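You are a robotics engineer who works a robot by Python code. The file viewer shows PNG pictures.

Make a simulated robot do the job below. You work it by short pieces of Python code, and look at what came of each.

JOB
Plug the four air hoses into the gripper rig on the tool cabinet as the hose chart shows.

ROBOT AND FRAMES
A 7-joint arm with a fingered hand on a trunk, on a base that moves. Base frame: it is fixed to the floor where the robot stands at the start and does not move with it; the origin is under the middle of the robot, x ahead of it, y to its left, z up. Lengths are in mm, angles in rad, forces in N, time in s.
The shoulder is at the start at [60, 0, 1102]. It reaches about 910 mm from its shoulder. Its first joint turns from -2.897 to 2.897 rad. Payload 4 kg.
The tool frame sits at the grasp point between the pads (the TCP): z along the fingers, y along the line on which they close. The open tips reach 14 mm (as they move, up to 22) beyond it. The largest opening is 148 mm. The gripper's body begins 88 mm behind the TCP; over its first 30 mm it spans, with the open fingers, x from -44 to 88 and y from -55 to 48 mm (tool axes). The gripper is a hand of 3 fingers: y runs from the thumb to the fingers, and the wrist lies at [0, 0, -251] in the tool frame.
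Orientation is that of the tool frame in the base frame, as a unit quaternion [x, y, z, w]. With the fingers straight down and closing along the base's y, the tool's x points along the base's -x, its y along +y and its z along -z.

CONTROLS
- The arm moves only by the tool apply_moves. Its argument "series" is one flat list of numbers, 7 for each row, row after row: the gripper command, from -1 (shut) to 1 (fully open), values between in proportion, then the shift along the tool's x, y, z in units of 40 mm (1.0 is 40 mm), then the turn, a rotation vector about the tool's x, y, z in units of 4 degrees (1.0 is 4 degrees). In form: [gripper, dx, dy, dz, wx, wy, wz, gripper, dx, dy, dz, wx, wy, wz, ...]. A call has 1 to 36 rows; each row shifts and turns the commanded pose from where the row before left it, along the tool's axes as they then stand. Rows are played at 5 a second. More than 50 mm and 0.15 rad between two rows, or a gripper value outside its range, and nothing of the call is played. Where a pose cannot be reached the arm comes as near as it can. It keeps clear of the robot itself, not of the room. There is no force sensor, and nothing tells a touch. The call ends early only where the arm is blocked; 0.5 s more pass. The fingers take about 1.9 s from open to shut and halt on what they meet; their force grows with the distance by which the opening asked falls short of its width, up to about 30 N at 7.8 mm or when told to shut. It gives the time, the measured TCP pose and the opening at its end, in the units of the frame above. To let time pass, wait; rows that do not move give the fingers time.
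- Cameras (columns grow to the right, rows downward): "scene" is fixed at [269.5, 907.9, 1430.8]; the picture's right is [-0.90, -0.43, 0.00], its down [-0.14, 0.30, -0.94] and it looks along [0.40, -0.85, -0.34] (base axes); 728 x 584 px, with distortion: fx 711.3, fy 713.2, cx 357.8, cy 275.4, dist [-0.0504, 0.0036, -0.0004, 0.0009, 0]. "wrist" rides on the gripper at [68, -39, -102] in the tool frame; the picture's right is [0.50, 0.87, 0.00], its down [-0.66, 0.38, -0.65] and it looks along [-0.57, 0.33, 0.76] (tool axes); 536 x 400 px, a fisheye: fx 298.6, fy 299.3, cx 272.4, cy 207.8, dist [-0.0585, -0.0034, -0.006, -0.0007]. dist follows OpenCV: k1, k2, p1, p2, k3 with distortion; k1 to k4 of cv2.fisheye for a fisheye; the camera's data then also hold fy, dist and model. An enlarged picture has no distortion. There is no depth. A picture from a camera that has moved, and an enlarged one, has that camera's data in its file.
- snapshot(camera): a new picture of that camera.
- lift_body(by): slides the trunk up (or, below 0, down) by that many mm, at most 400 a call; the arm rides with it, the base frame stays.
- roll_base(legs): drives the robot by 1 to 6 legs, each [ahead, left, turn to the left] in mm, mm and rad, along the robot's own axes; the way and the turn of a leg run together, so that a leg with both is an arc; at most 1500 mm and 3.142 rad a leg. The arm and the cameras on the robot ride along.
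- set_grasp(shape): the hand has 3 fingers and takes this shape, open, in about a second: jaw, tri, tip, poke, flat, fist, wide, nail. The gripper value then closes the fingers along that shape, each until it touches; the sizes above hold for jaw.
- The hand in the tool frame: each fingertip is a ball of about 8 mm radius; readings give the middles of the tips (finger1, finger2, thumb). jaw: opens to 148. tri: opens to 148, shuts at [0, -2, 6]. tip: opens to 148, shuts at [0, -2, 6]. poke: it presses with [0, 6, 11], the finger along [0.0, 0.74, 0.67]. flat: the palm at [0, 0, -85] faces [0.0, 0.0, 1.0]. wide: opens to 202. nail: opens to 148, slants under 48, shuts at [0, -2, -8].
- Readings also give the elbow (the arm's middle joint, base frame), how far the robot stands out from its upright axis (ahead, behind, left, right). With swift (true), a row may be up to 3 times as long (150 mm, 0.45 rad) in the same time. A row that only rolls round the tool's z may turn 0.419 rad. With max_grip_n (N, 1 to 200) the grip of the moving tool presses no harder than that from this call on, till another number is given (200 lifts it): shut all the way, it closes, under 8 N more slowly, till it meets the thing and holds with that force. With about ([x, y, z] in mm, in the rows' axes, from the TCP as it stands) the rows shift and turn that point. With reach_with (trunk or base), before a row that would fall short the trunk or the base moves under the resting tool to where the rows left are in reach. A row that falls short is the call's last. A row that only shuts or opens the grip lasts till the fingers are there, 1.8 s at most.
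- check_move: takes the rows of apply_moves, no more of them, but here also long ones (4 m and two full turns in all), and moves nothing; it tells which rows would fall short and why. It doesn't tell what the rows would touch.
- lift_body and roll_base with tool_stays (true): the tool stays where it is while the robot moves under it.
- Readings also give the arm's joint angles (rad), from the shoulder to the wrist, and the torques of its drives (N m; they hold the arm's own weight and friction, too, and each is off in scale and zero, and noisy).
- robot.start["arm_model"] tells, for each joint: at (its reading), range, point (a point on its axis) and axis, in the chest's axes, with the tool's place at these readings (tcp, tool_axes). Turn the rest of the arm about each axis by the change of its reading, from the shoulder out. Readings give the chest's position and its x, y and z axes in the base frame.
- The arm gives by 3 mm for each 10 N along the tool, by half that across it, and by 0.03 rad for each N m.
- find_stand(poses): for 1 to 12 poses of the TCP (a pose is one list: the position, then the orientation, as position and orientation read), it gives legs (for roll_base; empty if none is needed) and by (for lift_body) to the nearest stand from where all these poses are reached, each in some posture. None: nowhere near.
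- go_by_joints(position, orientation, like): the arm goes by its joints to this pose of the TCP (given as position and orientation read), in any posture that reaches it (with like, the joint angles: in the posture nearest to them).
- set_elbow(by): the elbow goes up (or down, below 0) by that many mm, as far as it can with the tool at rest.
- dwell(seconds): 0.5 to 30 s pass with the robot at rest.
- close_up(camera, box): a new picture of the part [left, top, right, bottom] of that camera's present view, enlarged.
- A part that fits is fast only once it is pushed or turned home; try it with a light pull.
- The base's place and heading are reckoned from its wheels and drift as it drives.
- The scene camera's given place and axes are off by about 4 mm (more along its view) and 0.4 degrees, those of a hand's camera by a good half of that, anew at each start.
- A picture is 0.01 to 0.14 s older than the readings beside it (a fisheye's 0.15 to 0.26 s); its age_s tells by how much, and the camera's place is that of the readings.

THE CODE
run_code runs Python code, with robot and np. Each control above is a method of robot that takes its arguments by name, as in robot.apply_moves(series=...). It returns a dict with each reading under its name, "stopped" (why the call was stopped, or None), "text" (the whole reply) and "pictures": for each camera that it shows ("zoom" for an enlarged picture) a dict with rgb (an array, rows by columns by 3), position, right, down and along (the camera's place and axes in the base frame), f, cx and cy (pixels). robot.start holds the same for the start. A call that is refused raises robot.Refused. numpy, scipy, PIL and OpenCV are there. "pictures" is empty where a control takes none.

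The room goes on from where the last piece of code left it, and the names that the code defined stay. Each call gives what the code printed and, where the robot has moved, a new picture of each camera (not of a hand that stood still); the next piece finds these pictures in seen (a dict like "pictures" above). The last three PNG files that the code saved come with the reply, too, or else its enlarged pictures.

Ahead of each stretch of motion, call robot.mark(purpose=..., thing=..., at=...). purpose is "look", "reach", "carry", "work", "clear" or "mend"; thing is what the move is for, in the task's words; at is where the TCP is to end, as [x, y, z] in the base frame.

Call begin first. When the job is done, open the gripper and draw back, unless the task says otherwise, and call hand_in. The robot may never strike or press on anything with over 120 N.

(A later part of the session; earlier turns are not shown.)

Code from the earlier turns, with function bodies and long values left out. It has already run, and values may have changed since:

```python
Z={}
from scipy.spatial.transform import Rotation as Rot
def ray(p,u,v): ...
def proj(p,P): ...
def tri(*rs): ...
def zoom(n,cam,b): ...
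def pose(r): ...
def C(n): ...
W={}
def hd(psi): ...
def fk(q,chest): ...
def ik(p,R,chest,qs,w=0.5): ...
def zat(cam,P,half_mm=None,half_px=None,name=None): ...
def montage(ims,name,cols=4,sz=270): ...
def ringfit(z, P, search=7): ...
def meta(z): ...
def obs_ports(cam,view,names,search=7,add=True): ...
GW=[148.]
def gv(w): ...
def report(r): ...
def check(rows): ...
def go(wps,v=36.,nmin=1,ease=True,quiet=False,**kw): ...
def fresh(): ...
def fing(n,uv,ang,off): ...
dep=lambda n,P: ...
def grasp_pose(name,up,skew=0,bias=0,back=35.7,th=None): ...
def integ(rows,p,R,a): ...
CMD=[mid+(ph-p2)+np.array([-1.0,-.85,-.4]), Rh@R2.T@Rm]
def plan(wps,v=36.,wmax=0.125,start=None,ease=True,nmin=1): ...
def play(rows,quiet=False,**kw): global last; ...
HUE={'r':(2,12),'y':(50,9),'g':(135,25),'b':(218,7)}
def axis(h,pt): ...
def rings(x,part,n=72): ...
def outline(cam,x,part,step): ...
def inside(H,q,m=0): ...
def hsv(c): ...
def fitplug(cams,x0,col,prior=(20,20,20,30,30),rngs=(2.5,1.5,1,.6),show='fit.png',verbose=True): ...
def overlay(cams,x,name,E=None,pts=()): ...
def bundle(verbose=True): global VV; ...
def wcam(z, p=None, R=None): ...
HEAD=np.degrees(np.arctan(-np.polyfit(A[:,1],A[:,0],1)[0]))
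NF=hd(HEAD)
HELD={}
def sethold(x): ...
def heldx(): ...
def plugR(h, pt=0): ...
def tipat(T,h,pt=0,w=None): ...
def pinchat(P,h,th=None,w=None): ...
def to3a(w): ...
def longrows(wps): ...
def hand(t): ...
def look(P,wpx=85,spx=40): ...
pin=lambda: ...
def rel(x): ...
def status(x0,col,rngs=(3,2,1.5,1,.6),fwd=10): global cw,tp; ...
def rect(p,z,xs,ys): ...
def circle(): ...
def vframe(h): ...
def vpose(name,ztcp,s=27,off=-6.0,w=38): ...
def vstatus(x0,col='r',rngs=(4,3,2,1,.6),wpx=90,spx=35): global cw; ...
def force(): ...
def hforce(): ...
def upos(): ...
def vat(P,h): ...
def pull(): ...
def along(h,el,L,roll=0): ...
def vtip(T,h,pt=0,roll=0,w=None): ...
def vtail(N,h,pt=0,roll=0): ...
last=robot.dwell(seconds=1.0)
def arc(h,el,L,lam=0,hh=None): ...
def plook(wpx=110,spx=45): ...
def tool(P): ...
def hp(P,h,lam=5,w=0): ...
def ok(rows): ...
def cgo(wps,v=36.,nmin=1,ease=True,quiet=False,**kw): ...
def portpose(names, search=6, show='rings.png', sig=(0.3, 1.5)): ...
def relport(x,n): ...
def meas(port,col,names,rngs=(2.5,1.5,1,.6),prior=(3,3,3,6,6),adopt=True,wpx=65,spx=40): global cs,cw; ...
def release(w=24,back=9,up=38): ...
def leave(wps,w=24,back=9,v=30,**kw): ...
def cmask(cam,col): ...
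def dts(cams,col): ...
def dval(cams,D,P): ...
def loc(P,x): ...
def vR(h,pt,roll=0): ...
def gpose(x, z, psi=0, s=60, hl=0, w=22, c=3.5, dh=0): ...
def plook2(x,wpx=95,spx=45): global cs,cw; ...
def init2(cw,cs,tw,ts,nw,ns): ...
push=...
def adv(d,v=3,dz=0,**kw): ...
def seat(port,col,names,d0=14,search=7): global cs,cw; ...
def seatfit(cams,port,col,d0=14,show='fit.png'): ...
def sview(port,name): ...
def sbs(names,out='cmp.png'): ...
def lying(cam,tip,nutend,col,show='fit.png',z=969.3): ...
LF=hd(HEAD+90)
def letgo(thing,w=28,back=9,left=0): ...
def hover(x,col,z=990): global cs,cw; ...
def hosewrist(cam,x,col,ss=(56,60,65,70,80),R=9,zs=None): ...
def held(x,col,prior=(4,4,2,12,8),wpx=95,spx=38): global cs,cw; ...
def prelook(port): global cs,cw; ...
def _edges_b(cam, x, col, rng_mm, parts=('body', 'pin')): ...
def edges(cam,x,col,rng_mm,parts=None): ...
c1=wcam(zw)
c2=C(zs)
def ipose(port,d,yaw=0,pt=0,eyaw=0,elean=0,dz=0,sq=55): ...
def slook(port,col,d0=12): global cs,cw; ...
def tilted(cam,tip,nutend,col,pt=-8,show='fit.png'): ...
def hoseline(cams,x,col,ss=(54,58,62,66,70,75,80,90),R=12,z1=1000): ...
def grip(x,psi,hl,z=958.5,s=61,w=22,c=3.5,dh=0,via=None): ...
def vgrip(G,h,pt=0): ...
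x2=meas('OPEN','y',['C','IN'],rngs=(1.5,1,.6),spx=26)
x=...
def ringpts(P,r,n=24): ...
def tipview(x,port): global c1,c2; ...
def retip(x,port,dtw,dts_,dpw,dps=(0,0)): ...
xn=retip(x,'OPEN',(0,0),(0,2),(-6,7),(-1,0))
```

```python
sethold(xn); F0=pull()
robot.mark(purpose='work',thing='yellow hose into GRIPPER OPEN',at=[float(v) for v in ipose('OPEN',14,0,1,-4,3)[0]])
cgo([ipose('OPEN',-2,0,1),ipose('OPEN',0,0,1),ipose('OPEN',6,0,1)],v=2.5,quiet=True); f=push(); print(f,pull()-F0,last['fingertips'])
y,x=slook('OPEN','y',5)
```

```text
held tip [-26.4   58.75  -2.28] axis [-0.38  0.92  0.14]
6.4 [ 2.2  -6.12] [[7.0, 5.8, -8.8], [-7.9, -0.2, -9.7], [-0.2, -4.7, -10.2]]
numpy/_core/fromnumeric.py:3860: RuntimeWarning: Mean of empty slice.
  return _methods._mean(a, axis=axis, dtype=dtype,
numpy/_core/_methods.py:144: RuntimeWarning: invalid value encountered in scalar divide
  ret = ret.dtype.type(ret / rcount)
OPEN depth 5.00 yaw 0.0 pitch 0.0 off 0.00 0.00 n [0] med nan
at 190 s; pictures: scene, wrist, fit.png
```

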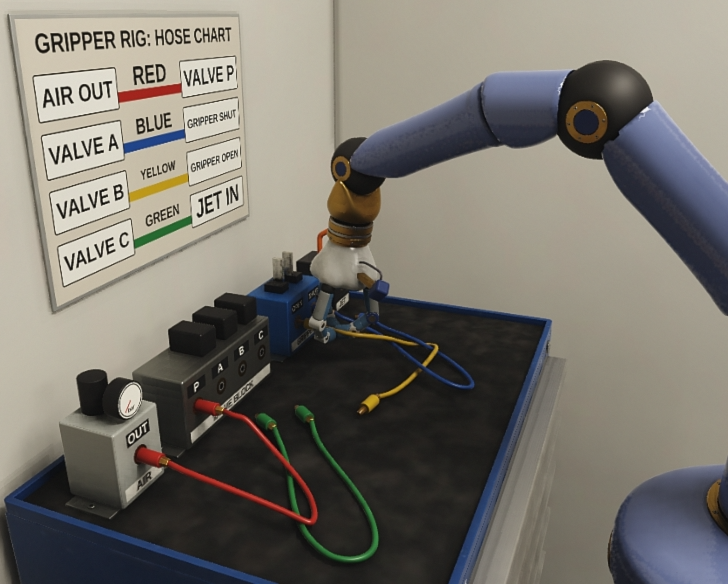

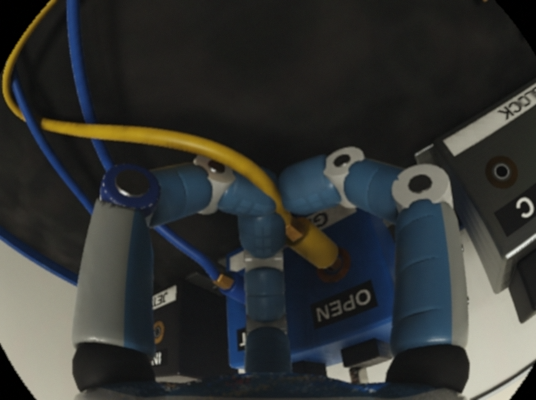

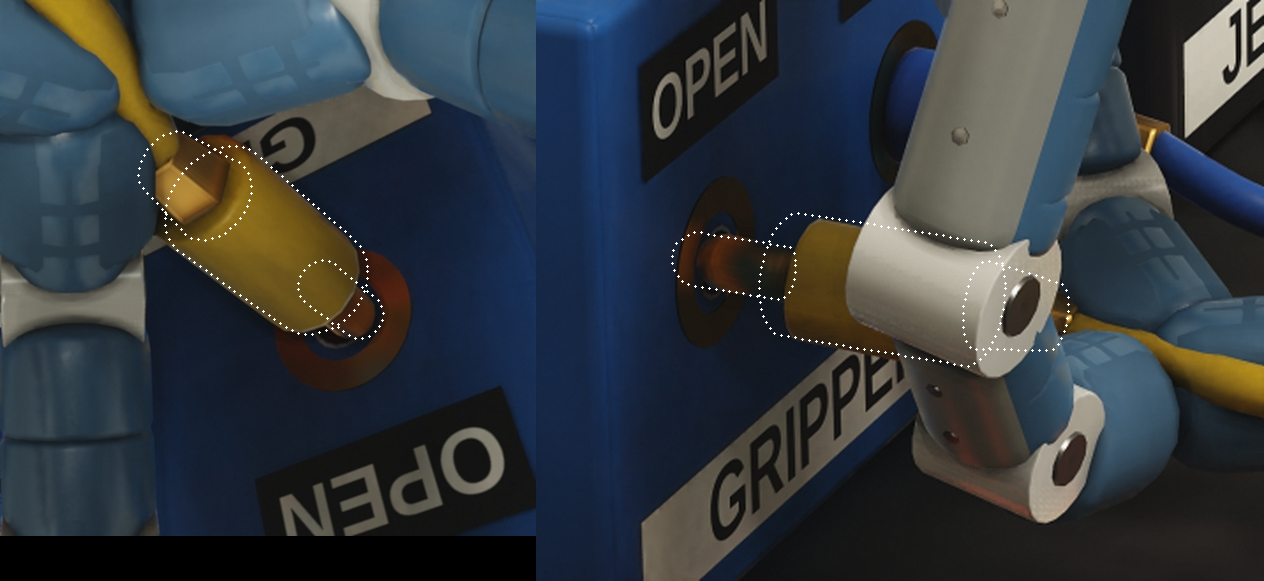

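```python
pp,RR=portpose(['C'],sig=(0.1,2),show=None)
x0=np.r_[W['OPEN']+1.0*NF,HEAD,0]
zw=zat('wrist',W['OPEN']-6*NF,half_px=24,name='tw'); zs=zat('scene',W['OPEN']-6*NF,half_px=12,name='ts'); c1,c2=wcam(zw,pp,RR),C(zs)
x=fitplug([wcam(Z['pr'],pp,RR),c2],x0,'y',prior=(3,3,3,6,6),rngs=(2,1.5,1,.6),show=None); print(relport(x,'OPEN'))
overlay([c1,c2],None,'fit.png',pts=ringpts(W['OPEN'],10.5,12))
```

```text
C off mm [-4.53  4.01] r 4.26 sc 10.9
pose corr [-0.    0.    0.01 -1.62  2.71 -0.51] res [ 0.1 -0.1]
plug [ 743.88   84.21 1013.42    2.53    1.21] sd [0.6  0.3  0.28 0.69 1.  ] n [56, 22] med 0.07171003078329485
[-0.67  3.12  1.46 -0.54  1.21]
at 190 s; pictures: fit.png
```

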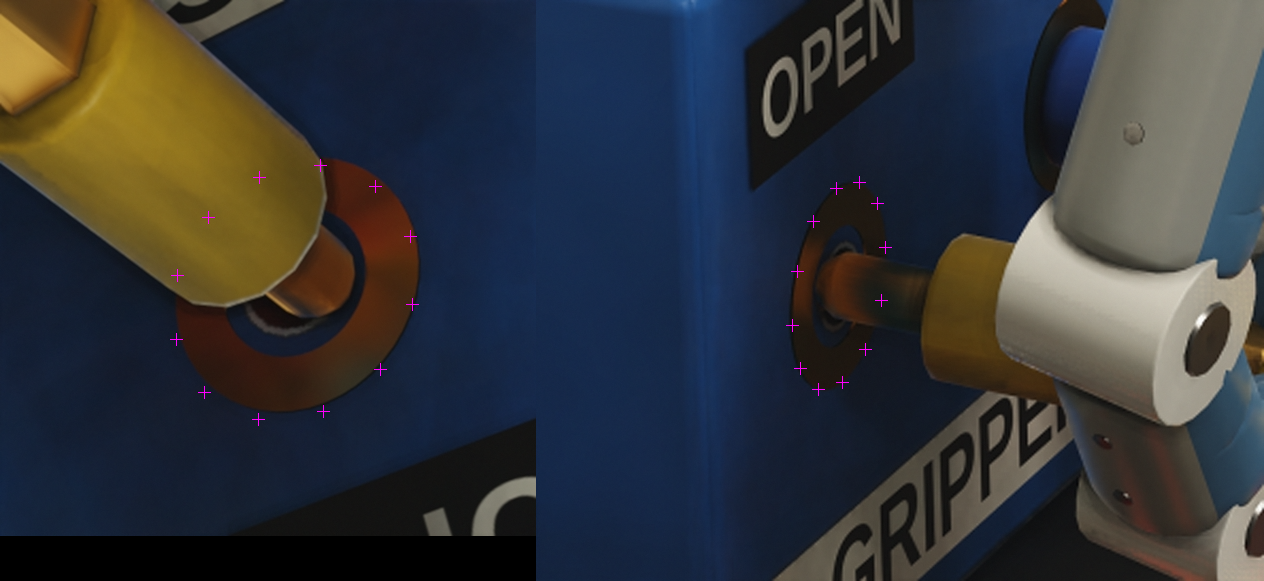

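```python
robot.mark(purpose='mend',thing='yellow hose into GRIPPER OPEN',at=[float(v) for v in CMD[0]-6*NF-2.5*LF])
cgo([(CMD[0]-4.5*NF-0.8*LF+[0,0,-.3],CMD[1],0),(CMD[0]-6*NF-2.5*LF+[0,0,-1],CMD[1],0)],v=3,quiet=True); print(push(),last['fingertips'])
def fine(port,col,names,x0,search=6):
    global c1,c2
    look(W[port]-25*NF,wpx=65,spx=26); pp,RR=portpose(names,sig=(0.15,2),show=None,search=search)
    zw=zat('wrist',W[port]-6*NF,half_px=24,name='tw'); zs=zat('scene',W[port]-6*NF,half_px=12,name='ts'); c1,c2=wcam(zw,pp,RR),C(zs)
    x=fitplug([wcam(Z['pr'],pp,RR),c2],x0,col,prior=(3,3,3,6,6),rngs=(2,1.5,1,.6),show=None); print(relport(x,port))
    overlay([c1,c2],x,'fit.png',pts=ringpts(W[port],10.5,12)); return x,pp,RR
x,pp,RR=fine('OPEN','y',['C'],np.r_[W['OPEN']-1*NF+LF,HEAD,1])
```

```text
-0.6 [[8.0, 7.9, -8.8], [-7.1, 0.1, -10.0], [-1.0, -3.8, -10.1]]
C off mm [-3.32  1.84] r 4.24 sc 11.2
pose corr [-0.   -0.    0.02 -0.75  1.64  0.11] res [ 0. -0.]
plug [ 743.9    79.39 1011.5     2.99    2.35] sd [0.33 0.34 0.32 0.94 1.15] n [39, 27] med 0.08974060258920202
[-0.9  -1.7  -0.46 -0.08  2.35]
at 191 s; pictures: scene, wrist, fit.png
```

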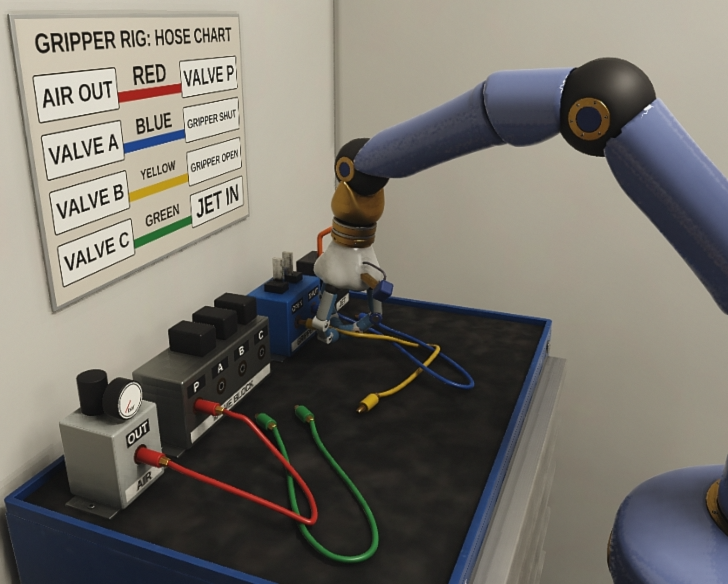

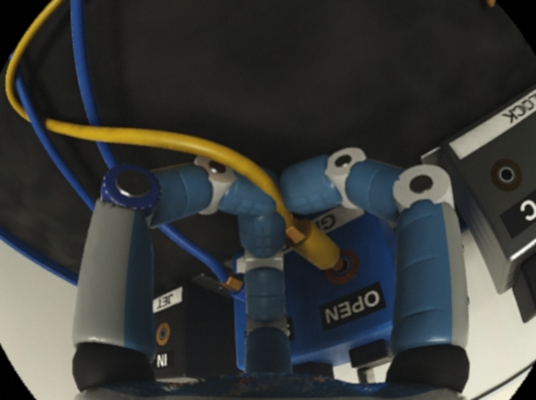

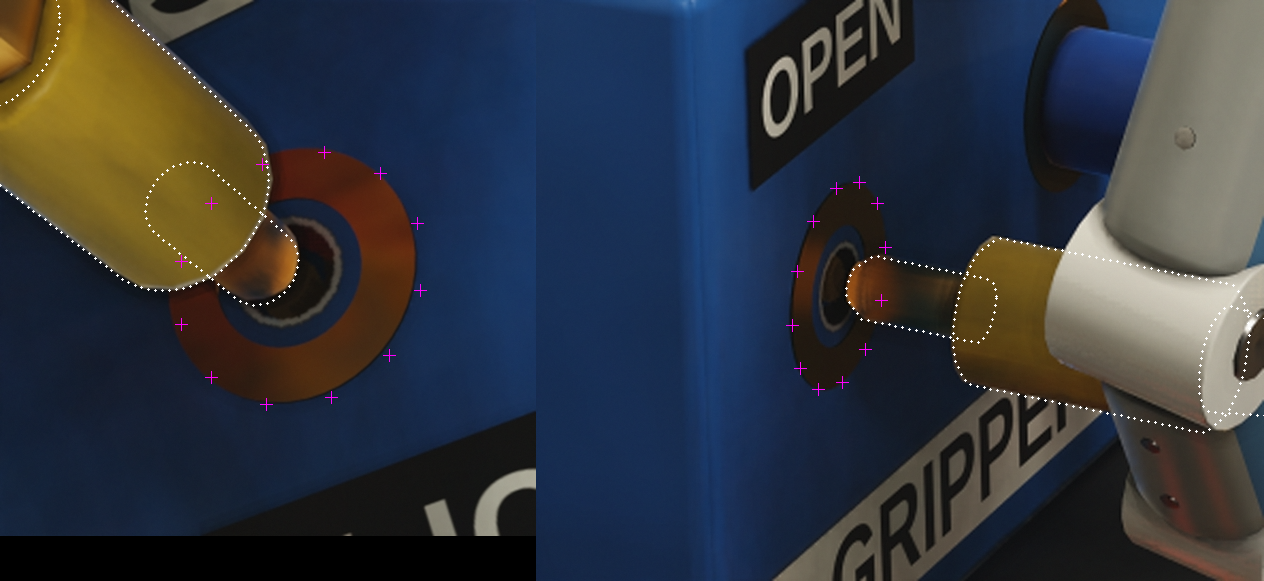

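```python
robot.mark(purpose='work',thing='yellow hose into GRIPPER OPEN',at=[float(v) for v in CMD[0]+15*NF])
f=adv(6,v=2)
x,pp,RR=fine('OPEN','y',['C'],np.r_[W['OPEN']+3*NF,HEAD,1])
```

```text
adv 6 F 2.5 [ 0.7 -2.5] [[8.6, 8.1, -7.9], [-7.1, 0.1, -10.0], [-0.2, -5.0, -8.9]] None
C off mm [-3.05  3.14] r 4.22 sc 11.0
pose corr [-0.01  0.    0.02 -1.25  1.84 -0.52] res [ 0.  -0.1]
plug [ 749.19   80.7  1011.58    4.57    4.02] sd [0.4  0.47 0.47 1.11 1.37] n [43, 21] med 0.08206046838371167
[ 4.45 -0.67 -0.38  1.5   4.02]
at 193 s; pictures: scene, wrist, fit.png
```

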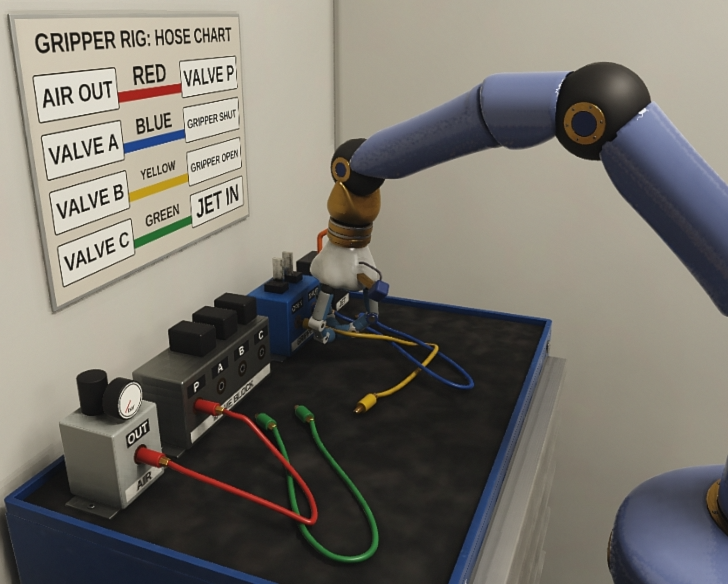

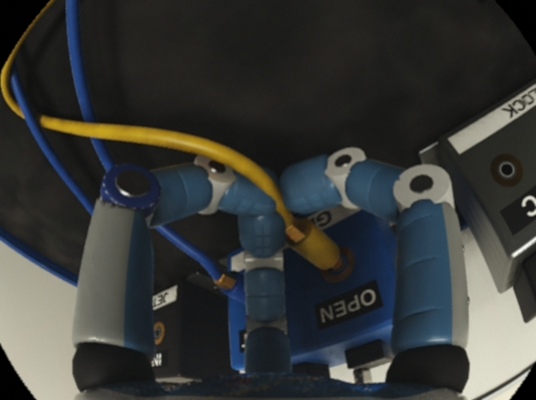

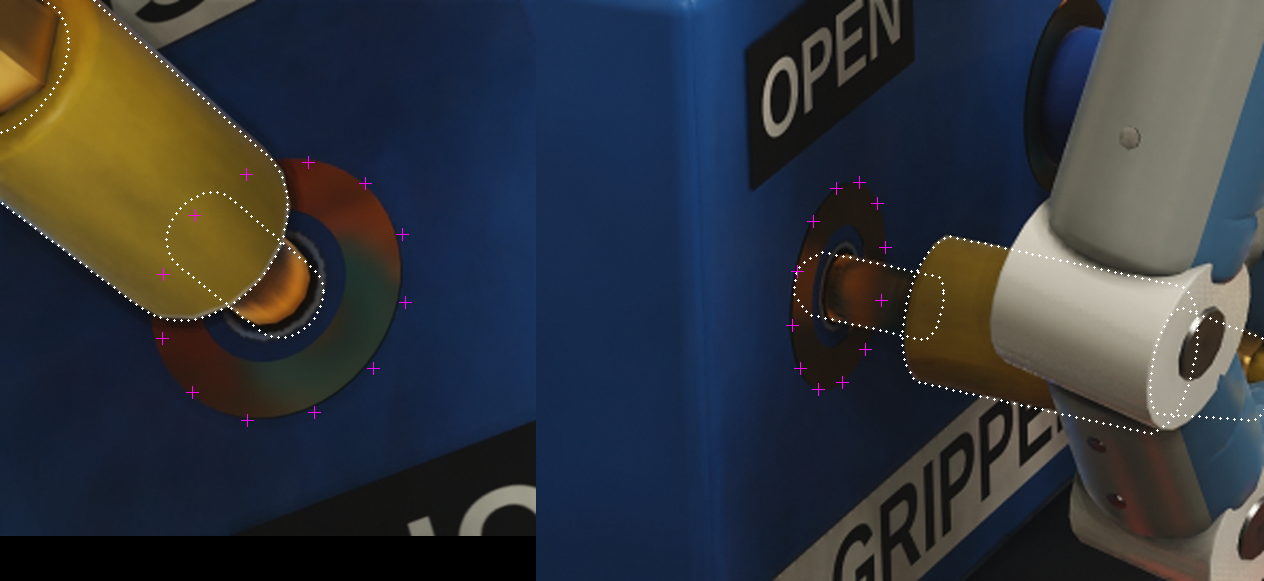

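```python
def rpose(d,eyaw=0,elean=0,dz=0,dl=0,sq=56):
    p,R=CMD; Q=p+R@(HELD['t']-sq*HELD['a'])
    E=Rot.from_rotvec([0,0,np.radians(eyaw)]).as_matrix()@Rot.from_rotvec(-LF*np.radians(elean)).as_matrix()
    return (Q+E@(p-Q)+d*NF+dl*LF+[0,0,dz],E@R,0)
cgo([rpose(12,-4,2,1)],v=3,quiet=True); f=push(); print(f,last['fingertips'])
if f<18: f=adv(5)
y,x=slook('OPEN','y',13)
```

```text
12.1 [[8.2, 6.8, -8.2], [-7.1, 0.1, -10.0], [0.1, -5.3, -10.3]]
adv 5 F 12.5 [  4.5 -11.9] [[8.2, 6.8, -8.2], [-7.1, 0.1, -10.0], [0.0, -4.8, -9.4]] None
OPEN depth 13.00 yaw 0.0 pitch 0.0 off 0.00 0.00 n [0] med nan
at 196 s; pictures: scene, wrist, fit.png
```

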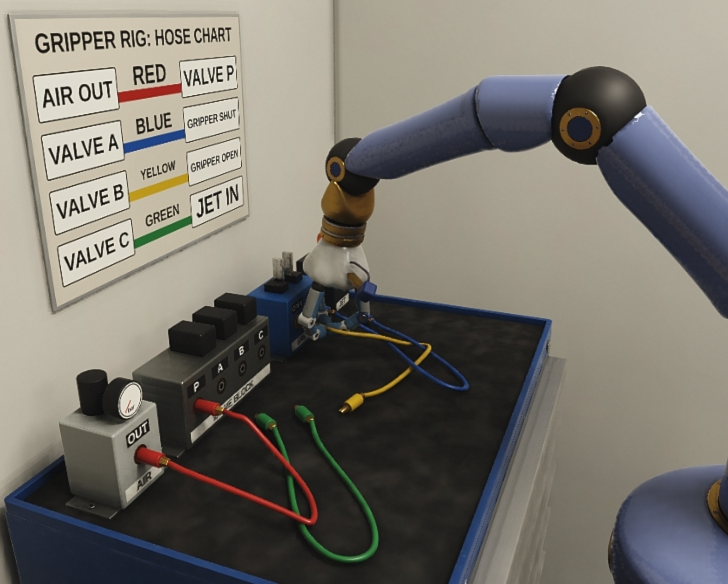

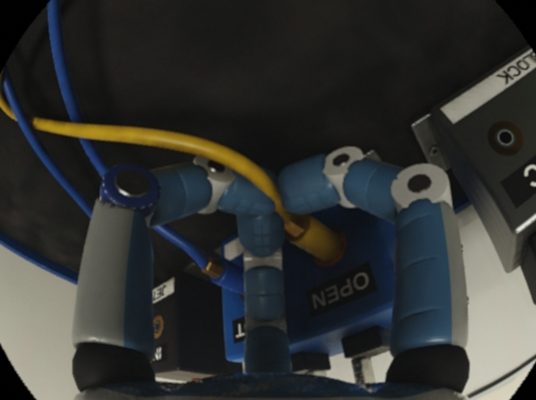

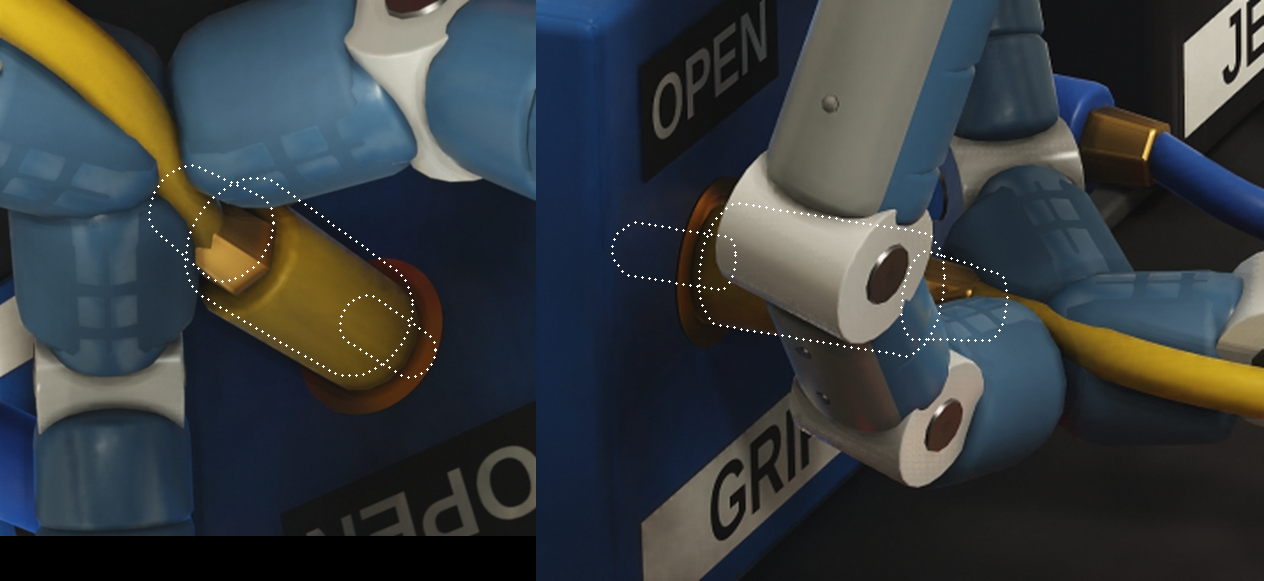

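```python
HUE['y']=(48,11)
def finish(port,col,extra=4,pullN=8.5):
    f=adv(extra); sview(port,'s1')
    if f<16: f=adv(3); sview(port,'s1')
    f=adv(-(f+pullN)/1.8,v=5); sview(port,'s2'); sbs(['s1','s2']); return f
finish('OPEN','y')
```

```text
adv 4 F 19.9 [  8.  -18.7] [[8.0, 6.1, -9.0], [-7.8, -1.6, -10.2], [-0.5, -5.7, -9.9]] None
adv -15.777777777777777 F -4.7 [-1.4  4.6] [[7.3, 7.9, -8.9], [-7.1, -0.8, -10.6], [-0.2, -4.8, -9.9]] None
at 198 s; pictures: scene, wrist, cmp.png
```

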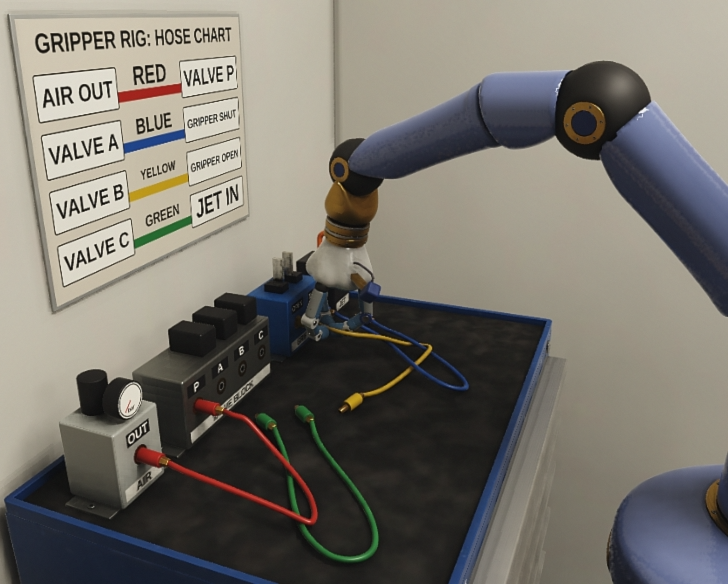

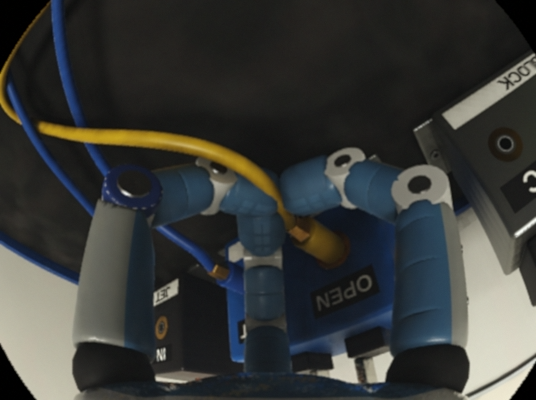

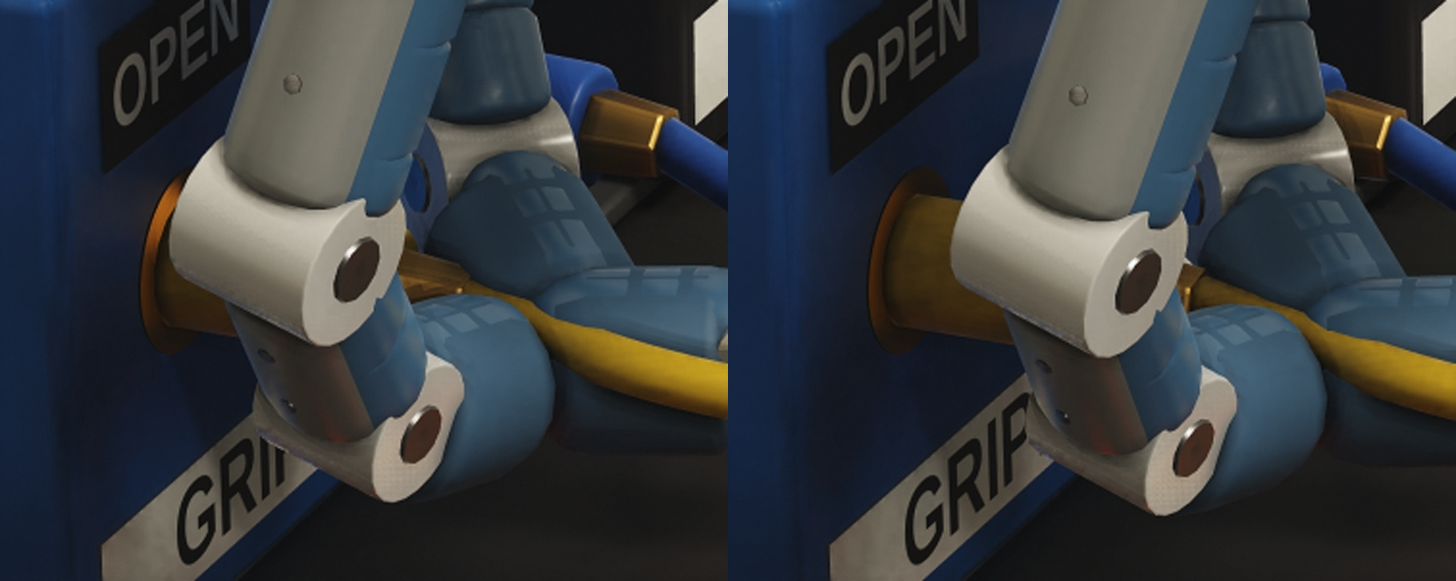

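```python
f=adv(-3); sview('OPEN','s3'); 
fresh(); za=zoom('a','scene',[290,290,490,450]); zb=zoom('b','wrist',[0,20,340,360])
def hoseline2(cams,P0,h,col,ss,R=40,zr=(963,1030),st=.5):
    D=dts(cams,col); a=hd(h); l=hd(h+90); g=np.arange(-R,R+.1,st); zz=np.arange(zr[0],zr[1],st); L,U=np.meshgrid(g,zz); out=[]
    for s in ss:
        P=np.r_[P0[:2],0]-s*a+L.reshape(-1,1)*l+U.reshape(-1,1)*[0,0,1]; v=dval(cams,D,P); k=np.argmax(v.min(0)+.3*v.sum(0)); out.append((s,L.ravel()[k],U.ravel()[k],*v[:,k],*tool(P[k])))
    return np.array(out)
print(hoseline2([wcam(zb),C(za)],W['OPEN']+14*NF,HEAD,'y',(70,80,90,100,110,120,130,150,170),zr=(985,1030)).round(1)); sbs(['s2','s3'])
```

```text
adv -3 F -8.2 [-3.3  7.7] [[8.1, 8.5, -7.9], [-7.1, -0.8, -10.6], [0.1, -2.0, -10.3]] None
[[  70.     3.  1007.     0.8    0.8    2.7    0.8   -7.9]
 [  80.     6.  1009.     2.7    2.7    8.4   -7.2  -11.8]
 [  90.     7.  1009.5    3.4    3.4   12.4  -16.1  -14.2]
 [ 100.     2.  1007.     3.9    3.4   10.9  -27.5  -13.6]
 [ 110.     0.  1006.5    4.3    3.4   12.1  -37.5  -15. ]
 [ 120.   -11.5 1002.     4.3    3.3    4.6  -51.3  -12.3]
 [ 130.   -20.   998.     4.8    2.8   -0.1  -64.   -10.2]
 [ 150.   -40.   988.     2.6    2.7  -12.2  -90.7   -3.9]
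 [ 170.    34.5 1024.5    3.9    2.6   62.   -79.4  -44.6]]
at 199 s; pictures: scene, wrist, a.png, b.png, cmp.png
```

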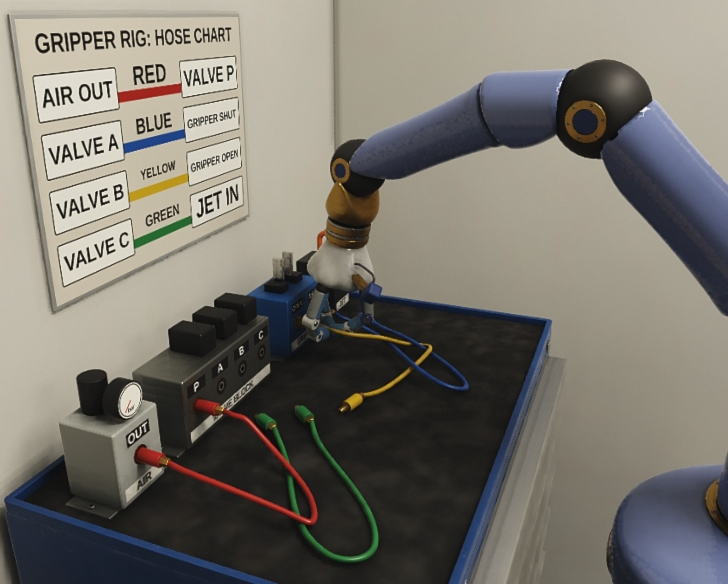

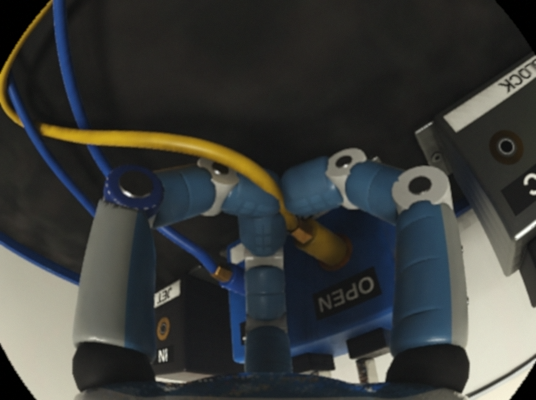

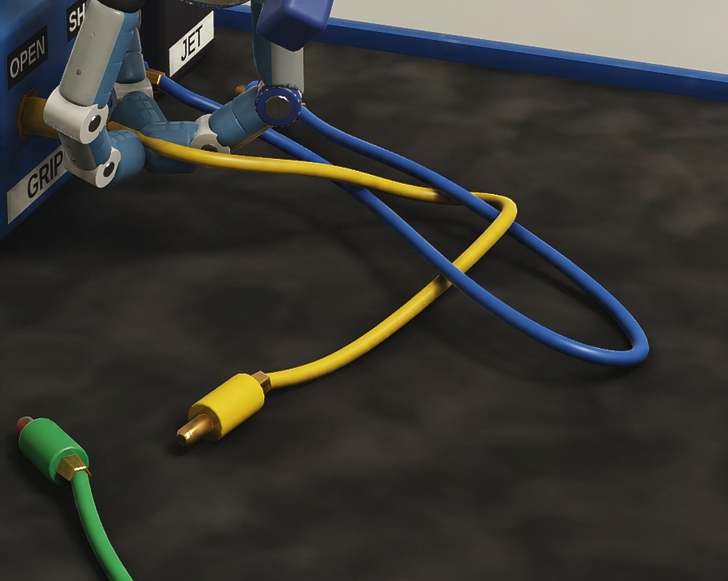

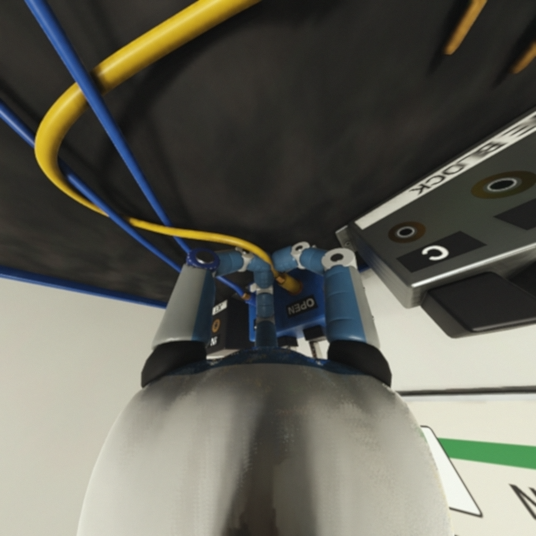

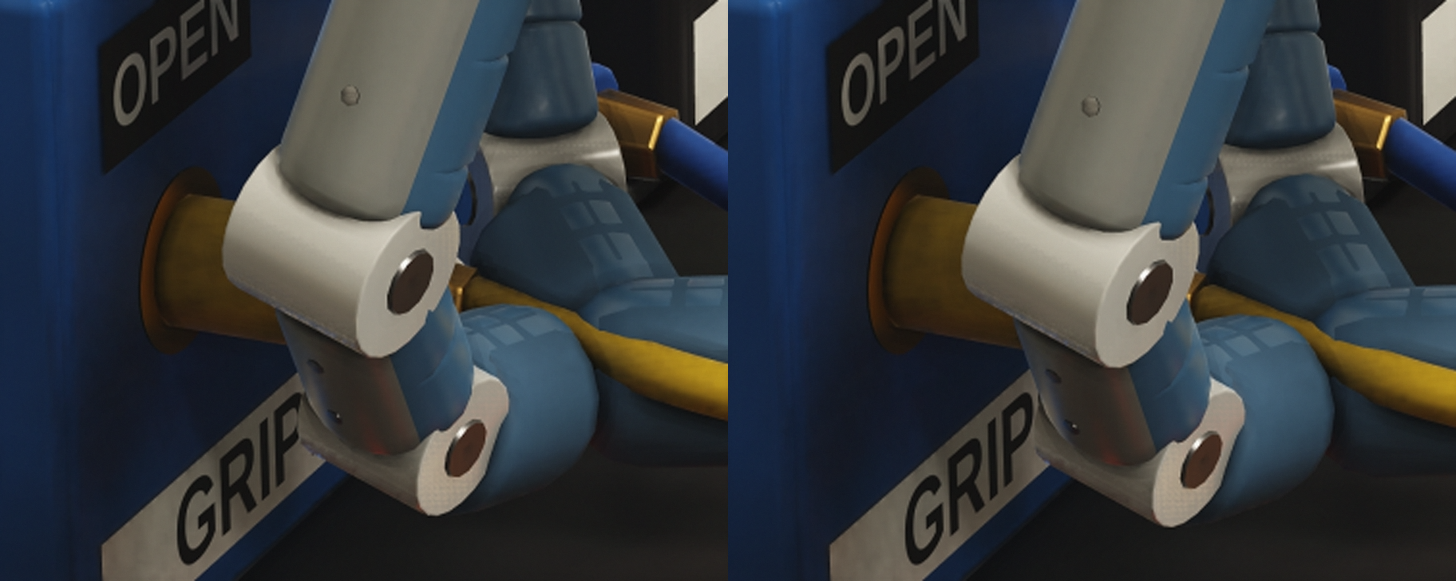

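```python
xy2=tilted(C('a'),(183,440),(268,380),'y',pt=-5,show=None)
def letgo(thing,w=28,back=9,left=0,yaw=0,rise=26):
    p,R=CMD[0].copy(),CMD[1].copy()
    robot.mark(purpose='clear',thing=thing,at=[float(v) for v in p-(back+8)*NF+left*LF+[0,0,rise]])
    R2=Rot.from_rotvec([0,0,np.radians(yaw)]).as_matrix()@R
    g=GW[0]; GW[0]=w; rows,_=plan([(p-back*NF+left*LF,R2,w)],v=6,nmin=2,ease=False); GW[0]=g
    play(np.vstack([[gv(w),0,0,0,0,0,0],rows]),quiet=True); print('open',last['grip_width'],last['fingertips'])
    return (CMD[0]-8*NF+[0,0,rise],R2,w)
up=letgo('yellow hose at GRIPPER OPEN',28,9,-5,14)
hov=gpose(xy2,997,0,s=60,w=22,c=3.5,dh=-3); print(hov)
robot.mark(purpose='reach',thing='yellow hose, second plug',at=[float(v) for v in gpose(xy2,962,0)[0]])
cgo([up,hp([640,100,1040],-20,-3,24),hp([603,132,1030],35,0,22),hov],v=30)
look(xy2[:3]-52*hd(xy2[3]),wpx=90,spx=38); cw=wcam(Z['pr']); cs=C('sr'); overlay([cw,cs],xy2,'fit.png')
```

```text
plug [611.86 215.34 967.97  80.6    0.83] sd [0.83 1.72 1.04 1.25 1.29] n [83] med 0.09008047711220654
open 30.4 [[19.1, 10.6, -7.6], [-19.2, 11.1, -7.6], [0.5, -24.2, -8.4]]
(array([598.61, 156.72, 997.  ]), array([[-0.21, -0.98,  0.  ],
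       [-0.98,  0.21,  0.  ],
       [-0.  ,  0.  , -1.  ]]), 22)
t 206.3 stopped None tcp [597.4 156.9 995.1] pinch [588.12 158.86 989.07] head -12.02 lean 0.23 roll 0.14 w 22.8
  tips [[17.5, 9.0, -8.3], [-16.5, 10.6, -8.1], [-0.3, -20.8, -7.9]] 
  q [0.223, 0.513, 0.269, 1.604, -0.155, 1.042, -2.841] elbow [299.1, 137.2, 1376.1] 
  tq [-0.52, -13.89, 1.11, -5.56, -0.1, -0.11, 0.01]
  meas-cmd [-1.21  0.18 -1.9 ] [-0.18 -0.14  0.38] fk-cmd [-1.38  0.72 -0.62] chest [46.2, 171.4, 1101.0]
at 206 s; pictures: scene, wrist, fit.png
```

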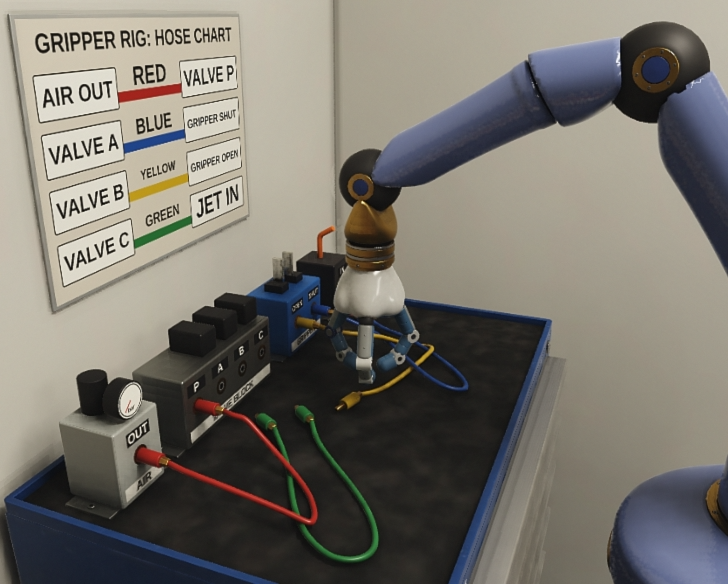

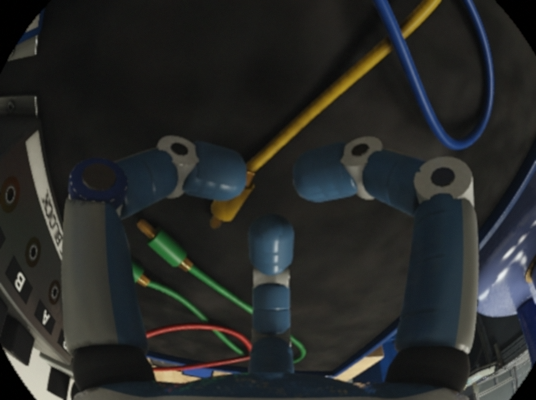

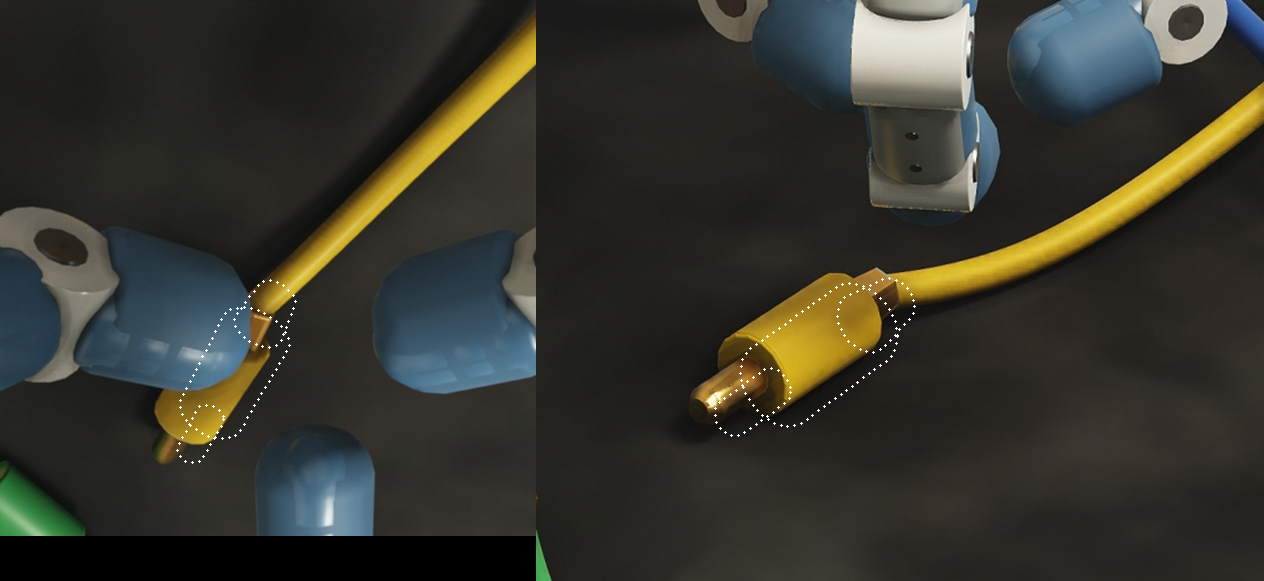

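```python
def settle(a=.6):
    p,R=pose(last); pf=fk(np.array(last['joint angles']),np.array([46,171,1102.]))[0]; CMD[0]=(1-a)*CMD[0]+a*((p+pf)/2)
settle(); cw=wcam(Z['pr'])
T,e=tri(ray(cw,163,457),ray(cs,164,409)); print(T,e)
xy2=fitplug([cw,cs],np.r_[T,76,-2],'y',prior=(4,4,2,10,6),rngs=(3,2,1,.6)); print(hoseline([cw,cs],xy2,'y',R=18))
```

```text
[616.47 215.54 969.33] [0.14, 0.14]
plug [617.23 216.46 968.74  76.87  -0.73] sd [0.21 0.25 0.28 0.46 0.61] n [80, 81] med 0.09737104441412694
[[ 54.     2.75 968.     2.65   1.76]
 [ 58.     3.   967.75   3.02   3.05]
 [ 62.     4.25 967.25   3.04   2.98]
 [ 66.     5.5  966.75   2.86   3.03]
 [ 70.     6.25 966.     3.13   2.99]
 [ 75.     7.25 965.75   3.15   3.02]
 [ 80.     8.5  965.5    3.15   3.03]
 [ 90.    10.5  965.75   3.1    3.03]]
at 206 s; pictures: fit.png
```

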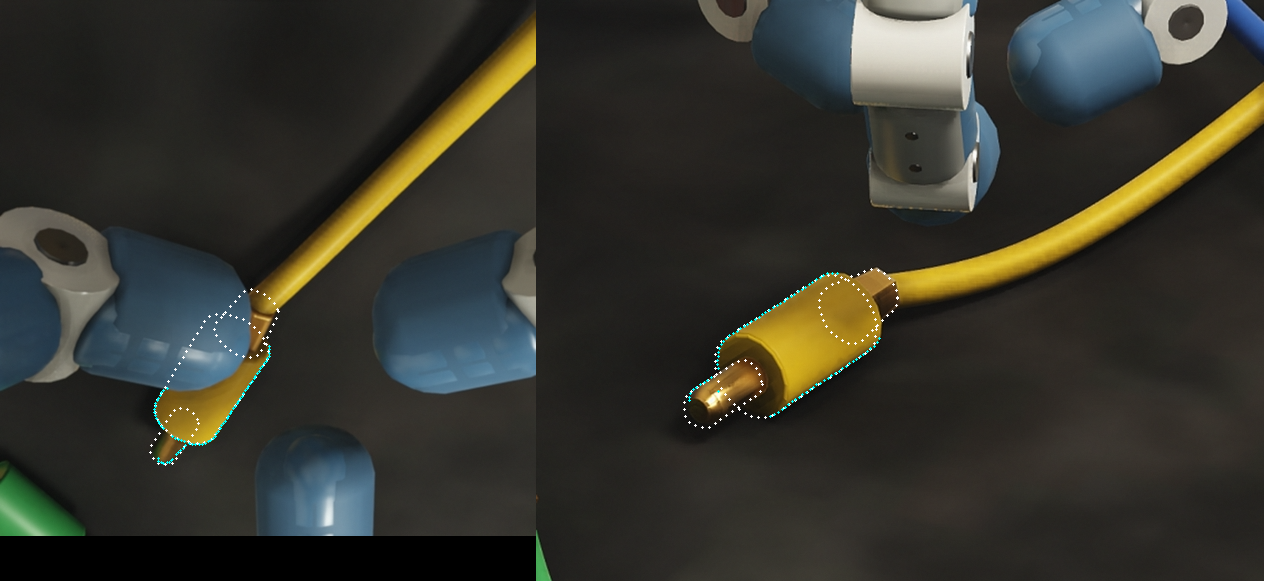

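```python
grip(xy2,0,3.7,z=957.8,s=60,w=22,c=3.5,dh=-9); x=held(xy2,'y'); print(hoseline([cw,cs],x,'y',ss=(54,58,66,70,75,80),R=18))
```

```text
down [597.4, 159.8, 959.6] [[15.5, 8.6, -8.4], [-16.5, 10.6, -8.1], [-0.3, -20.8, -7.9]] [-0.35, -12.22, 0.92, -3.75, 0.01, -0.08, 0.03]
12 N 7.6 [[12.4, 6.9, -7.1], [-8.6, 5.9, -8.1], [1.1, -11.9, -7.7]]
25 N 5.8 [[10.9, 7.1, -7.7], [-7.2, 5.4, -8.5], [-0.2, -9.9, -8.9]] [598.4, 159.9, 959.2]
plug [615.8  213.1  969.01  76.56  -2.53] sd [0.25 0.26 0.36 0.57 1.03] n [72, 40] med 0.07303860434873728
  s 65.9 dist 16.3 left 14.9 up -6.4
  s 48.3 dist 11.6 left 10.5 up -4.8
  s 57.6 dist 6.0 left -3.5 up -4.9
[[ 54.     3.25 970.25   0.5   -4.88]
 [ 58.     4.25 971.     0.9   -1.14]
 [ 66.     3.25 969.     1.31  -0.44]
 [ 70.     2.75 967.75   1.33  -2.5 ]
 [ 75.     3.75 966.75   1.85  -6.38]
 [ 80.     5.   966.     2.56 -10.48]]
at 210 s; pictures: scene, wrist, fit.png
```

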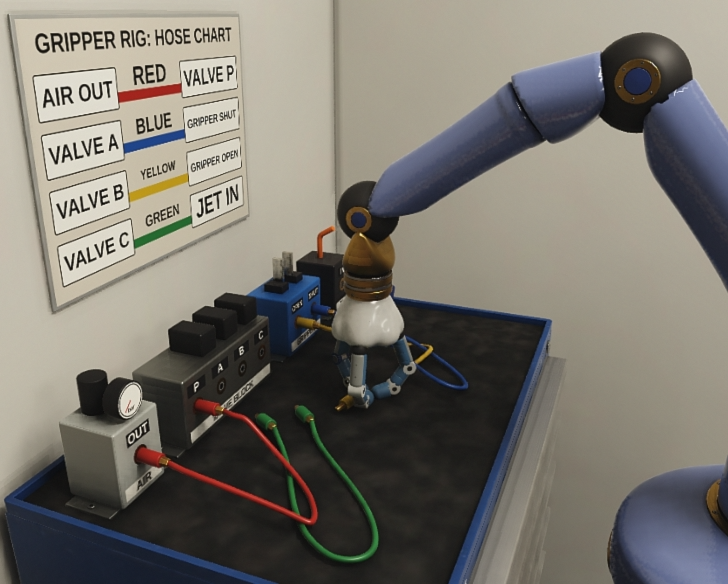

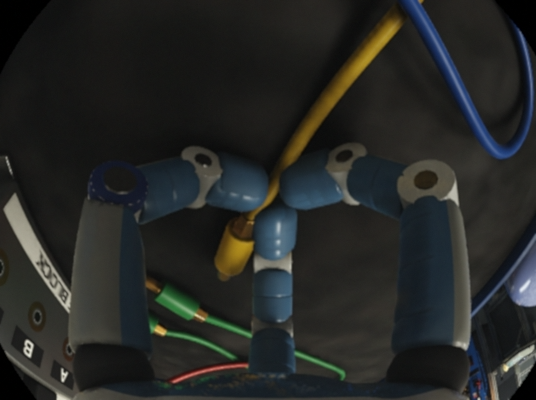

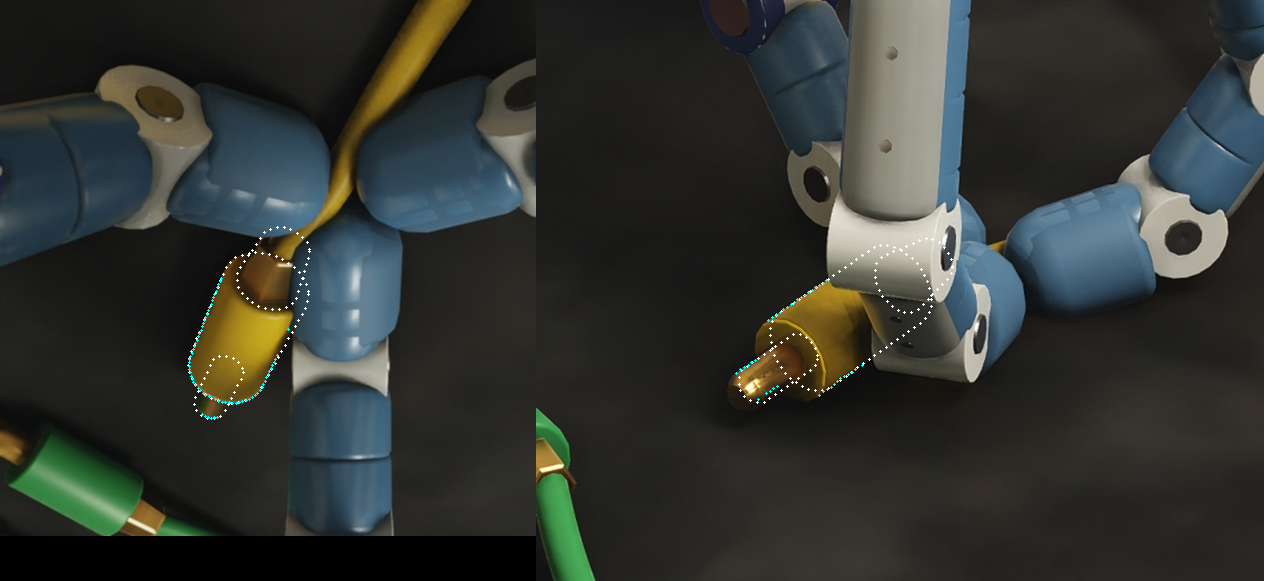

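```python
x[:3]+=[0,0.5,-0.7]; sethold(x); pre=vtip(W['B']-25*NF,HEAD,0,0,0); print(pre)
robot.mark(purpose='carry',thing='yellow hose to VALVE B',at=[float(v) for v in pre[0]])
G0=x[:3]-60*axis(x[3],x[4])
cgo([vgrip(G0+[1,5,15],74,-2),vgrip([615,200,1003],45,0),pre],v=20,max_grip_n=30)
prelook('B'); print(pull())
```

```text
held tip [-57.2    2.52 -10.51] axis [-0.99  0.15  0.04]
(array([654.78, 240.7 , 998.94]), array([[-0.99,  0.1 ,  0.04],
       [ 0.1 ,  1.  ,  0.  ],
       [-0.04,  0.01, -1.  ]]), 0)
t 212.9 stopped None tcp [654.  242.3 998.6] pinch [655.08 251.74 992.6 ] head -94.93 lean 2.52 roll -2.52 w 4.4
  tips [[10.7, 4.9, -6.0], [-7.1, 5.8, -8.3], [0.2, -9.9, -7.3]] 
  q [-0.161, 0.649, -0.045, 1.346, 0.023, 1.105, -1.368] elbow [337.6, 208.3, 1349.0] 
  tq [-0.41, -16.17, 0.3, -6.02, 0.15, -0.11, 0.06]
  meas-cmd [-0.78  1.6  -0.34] [-0.39  0.02  0.69] fk-cmd [-0.55  1.54 -0.78] chest [46.3, 171.4, 1100.7]
[ 0.25 -0.76]
at 213 s; pictures: scene, wrist, fit.png
```

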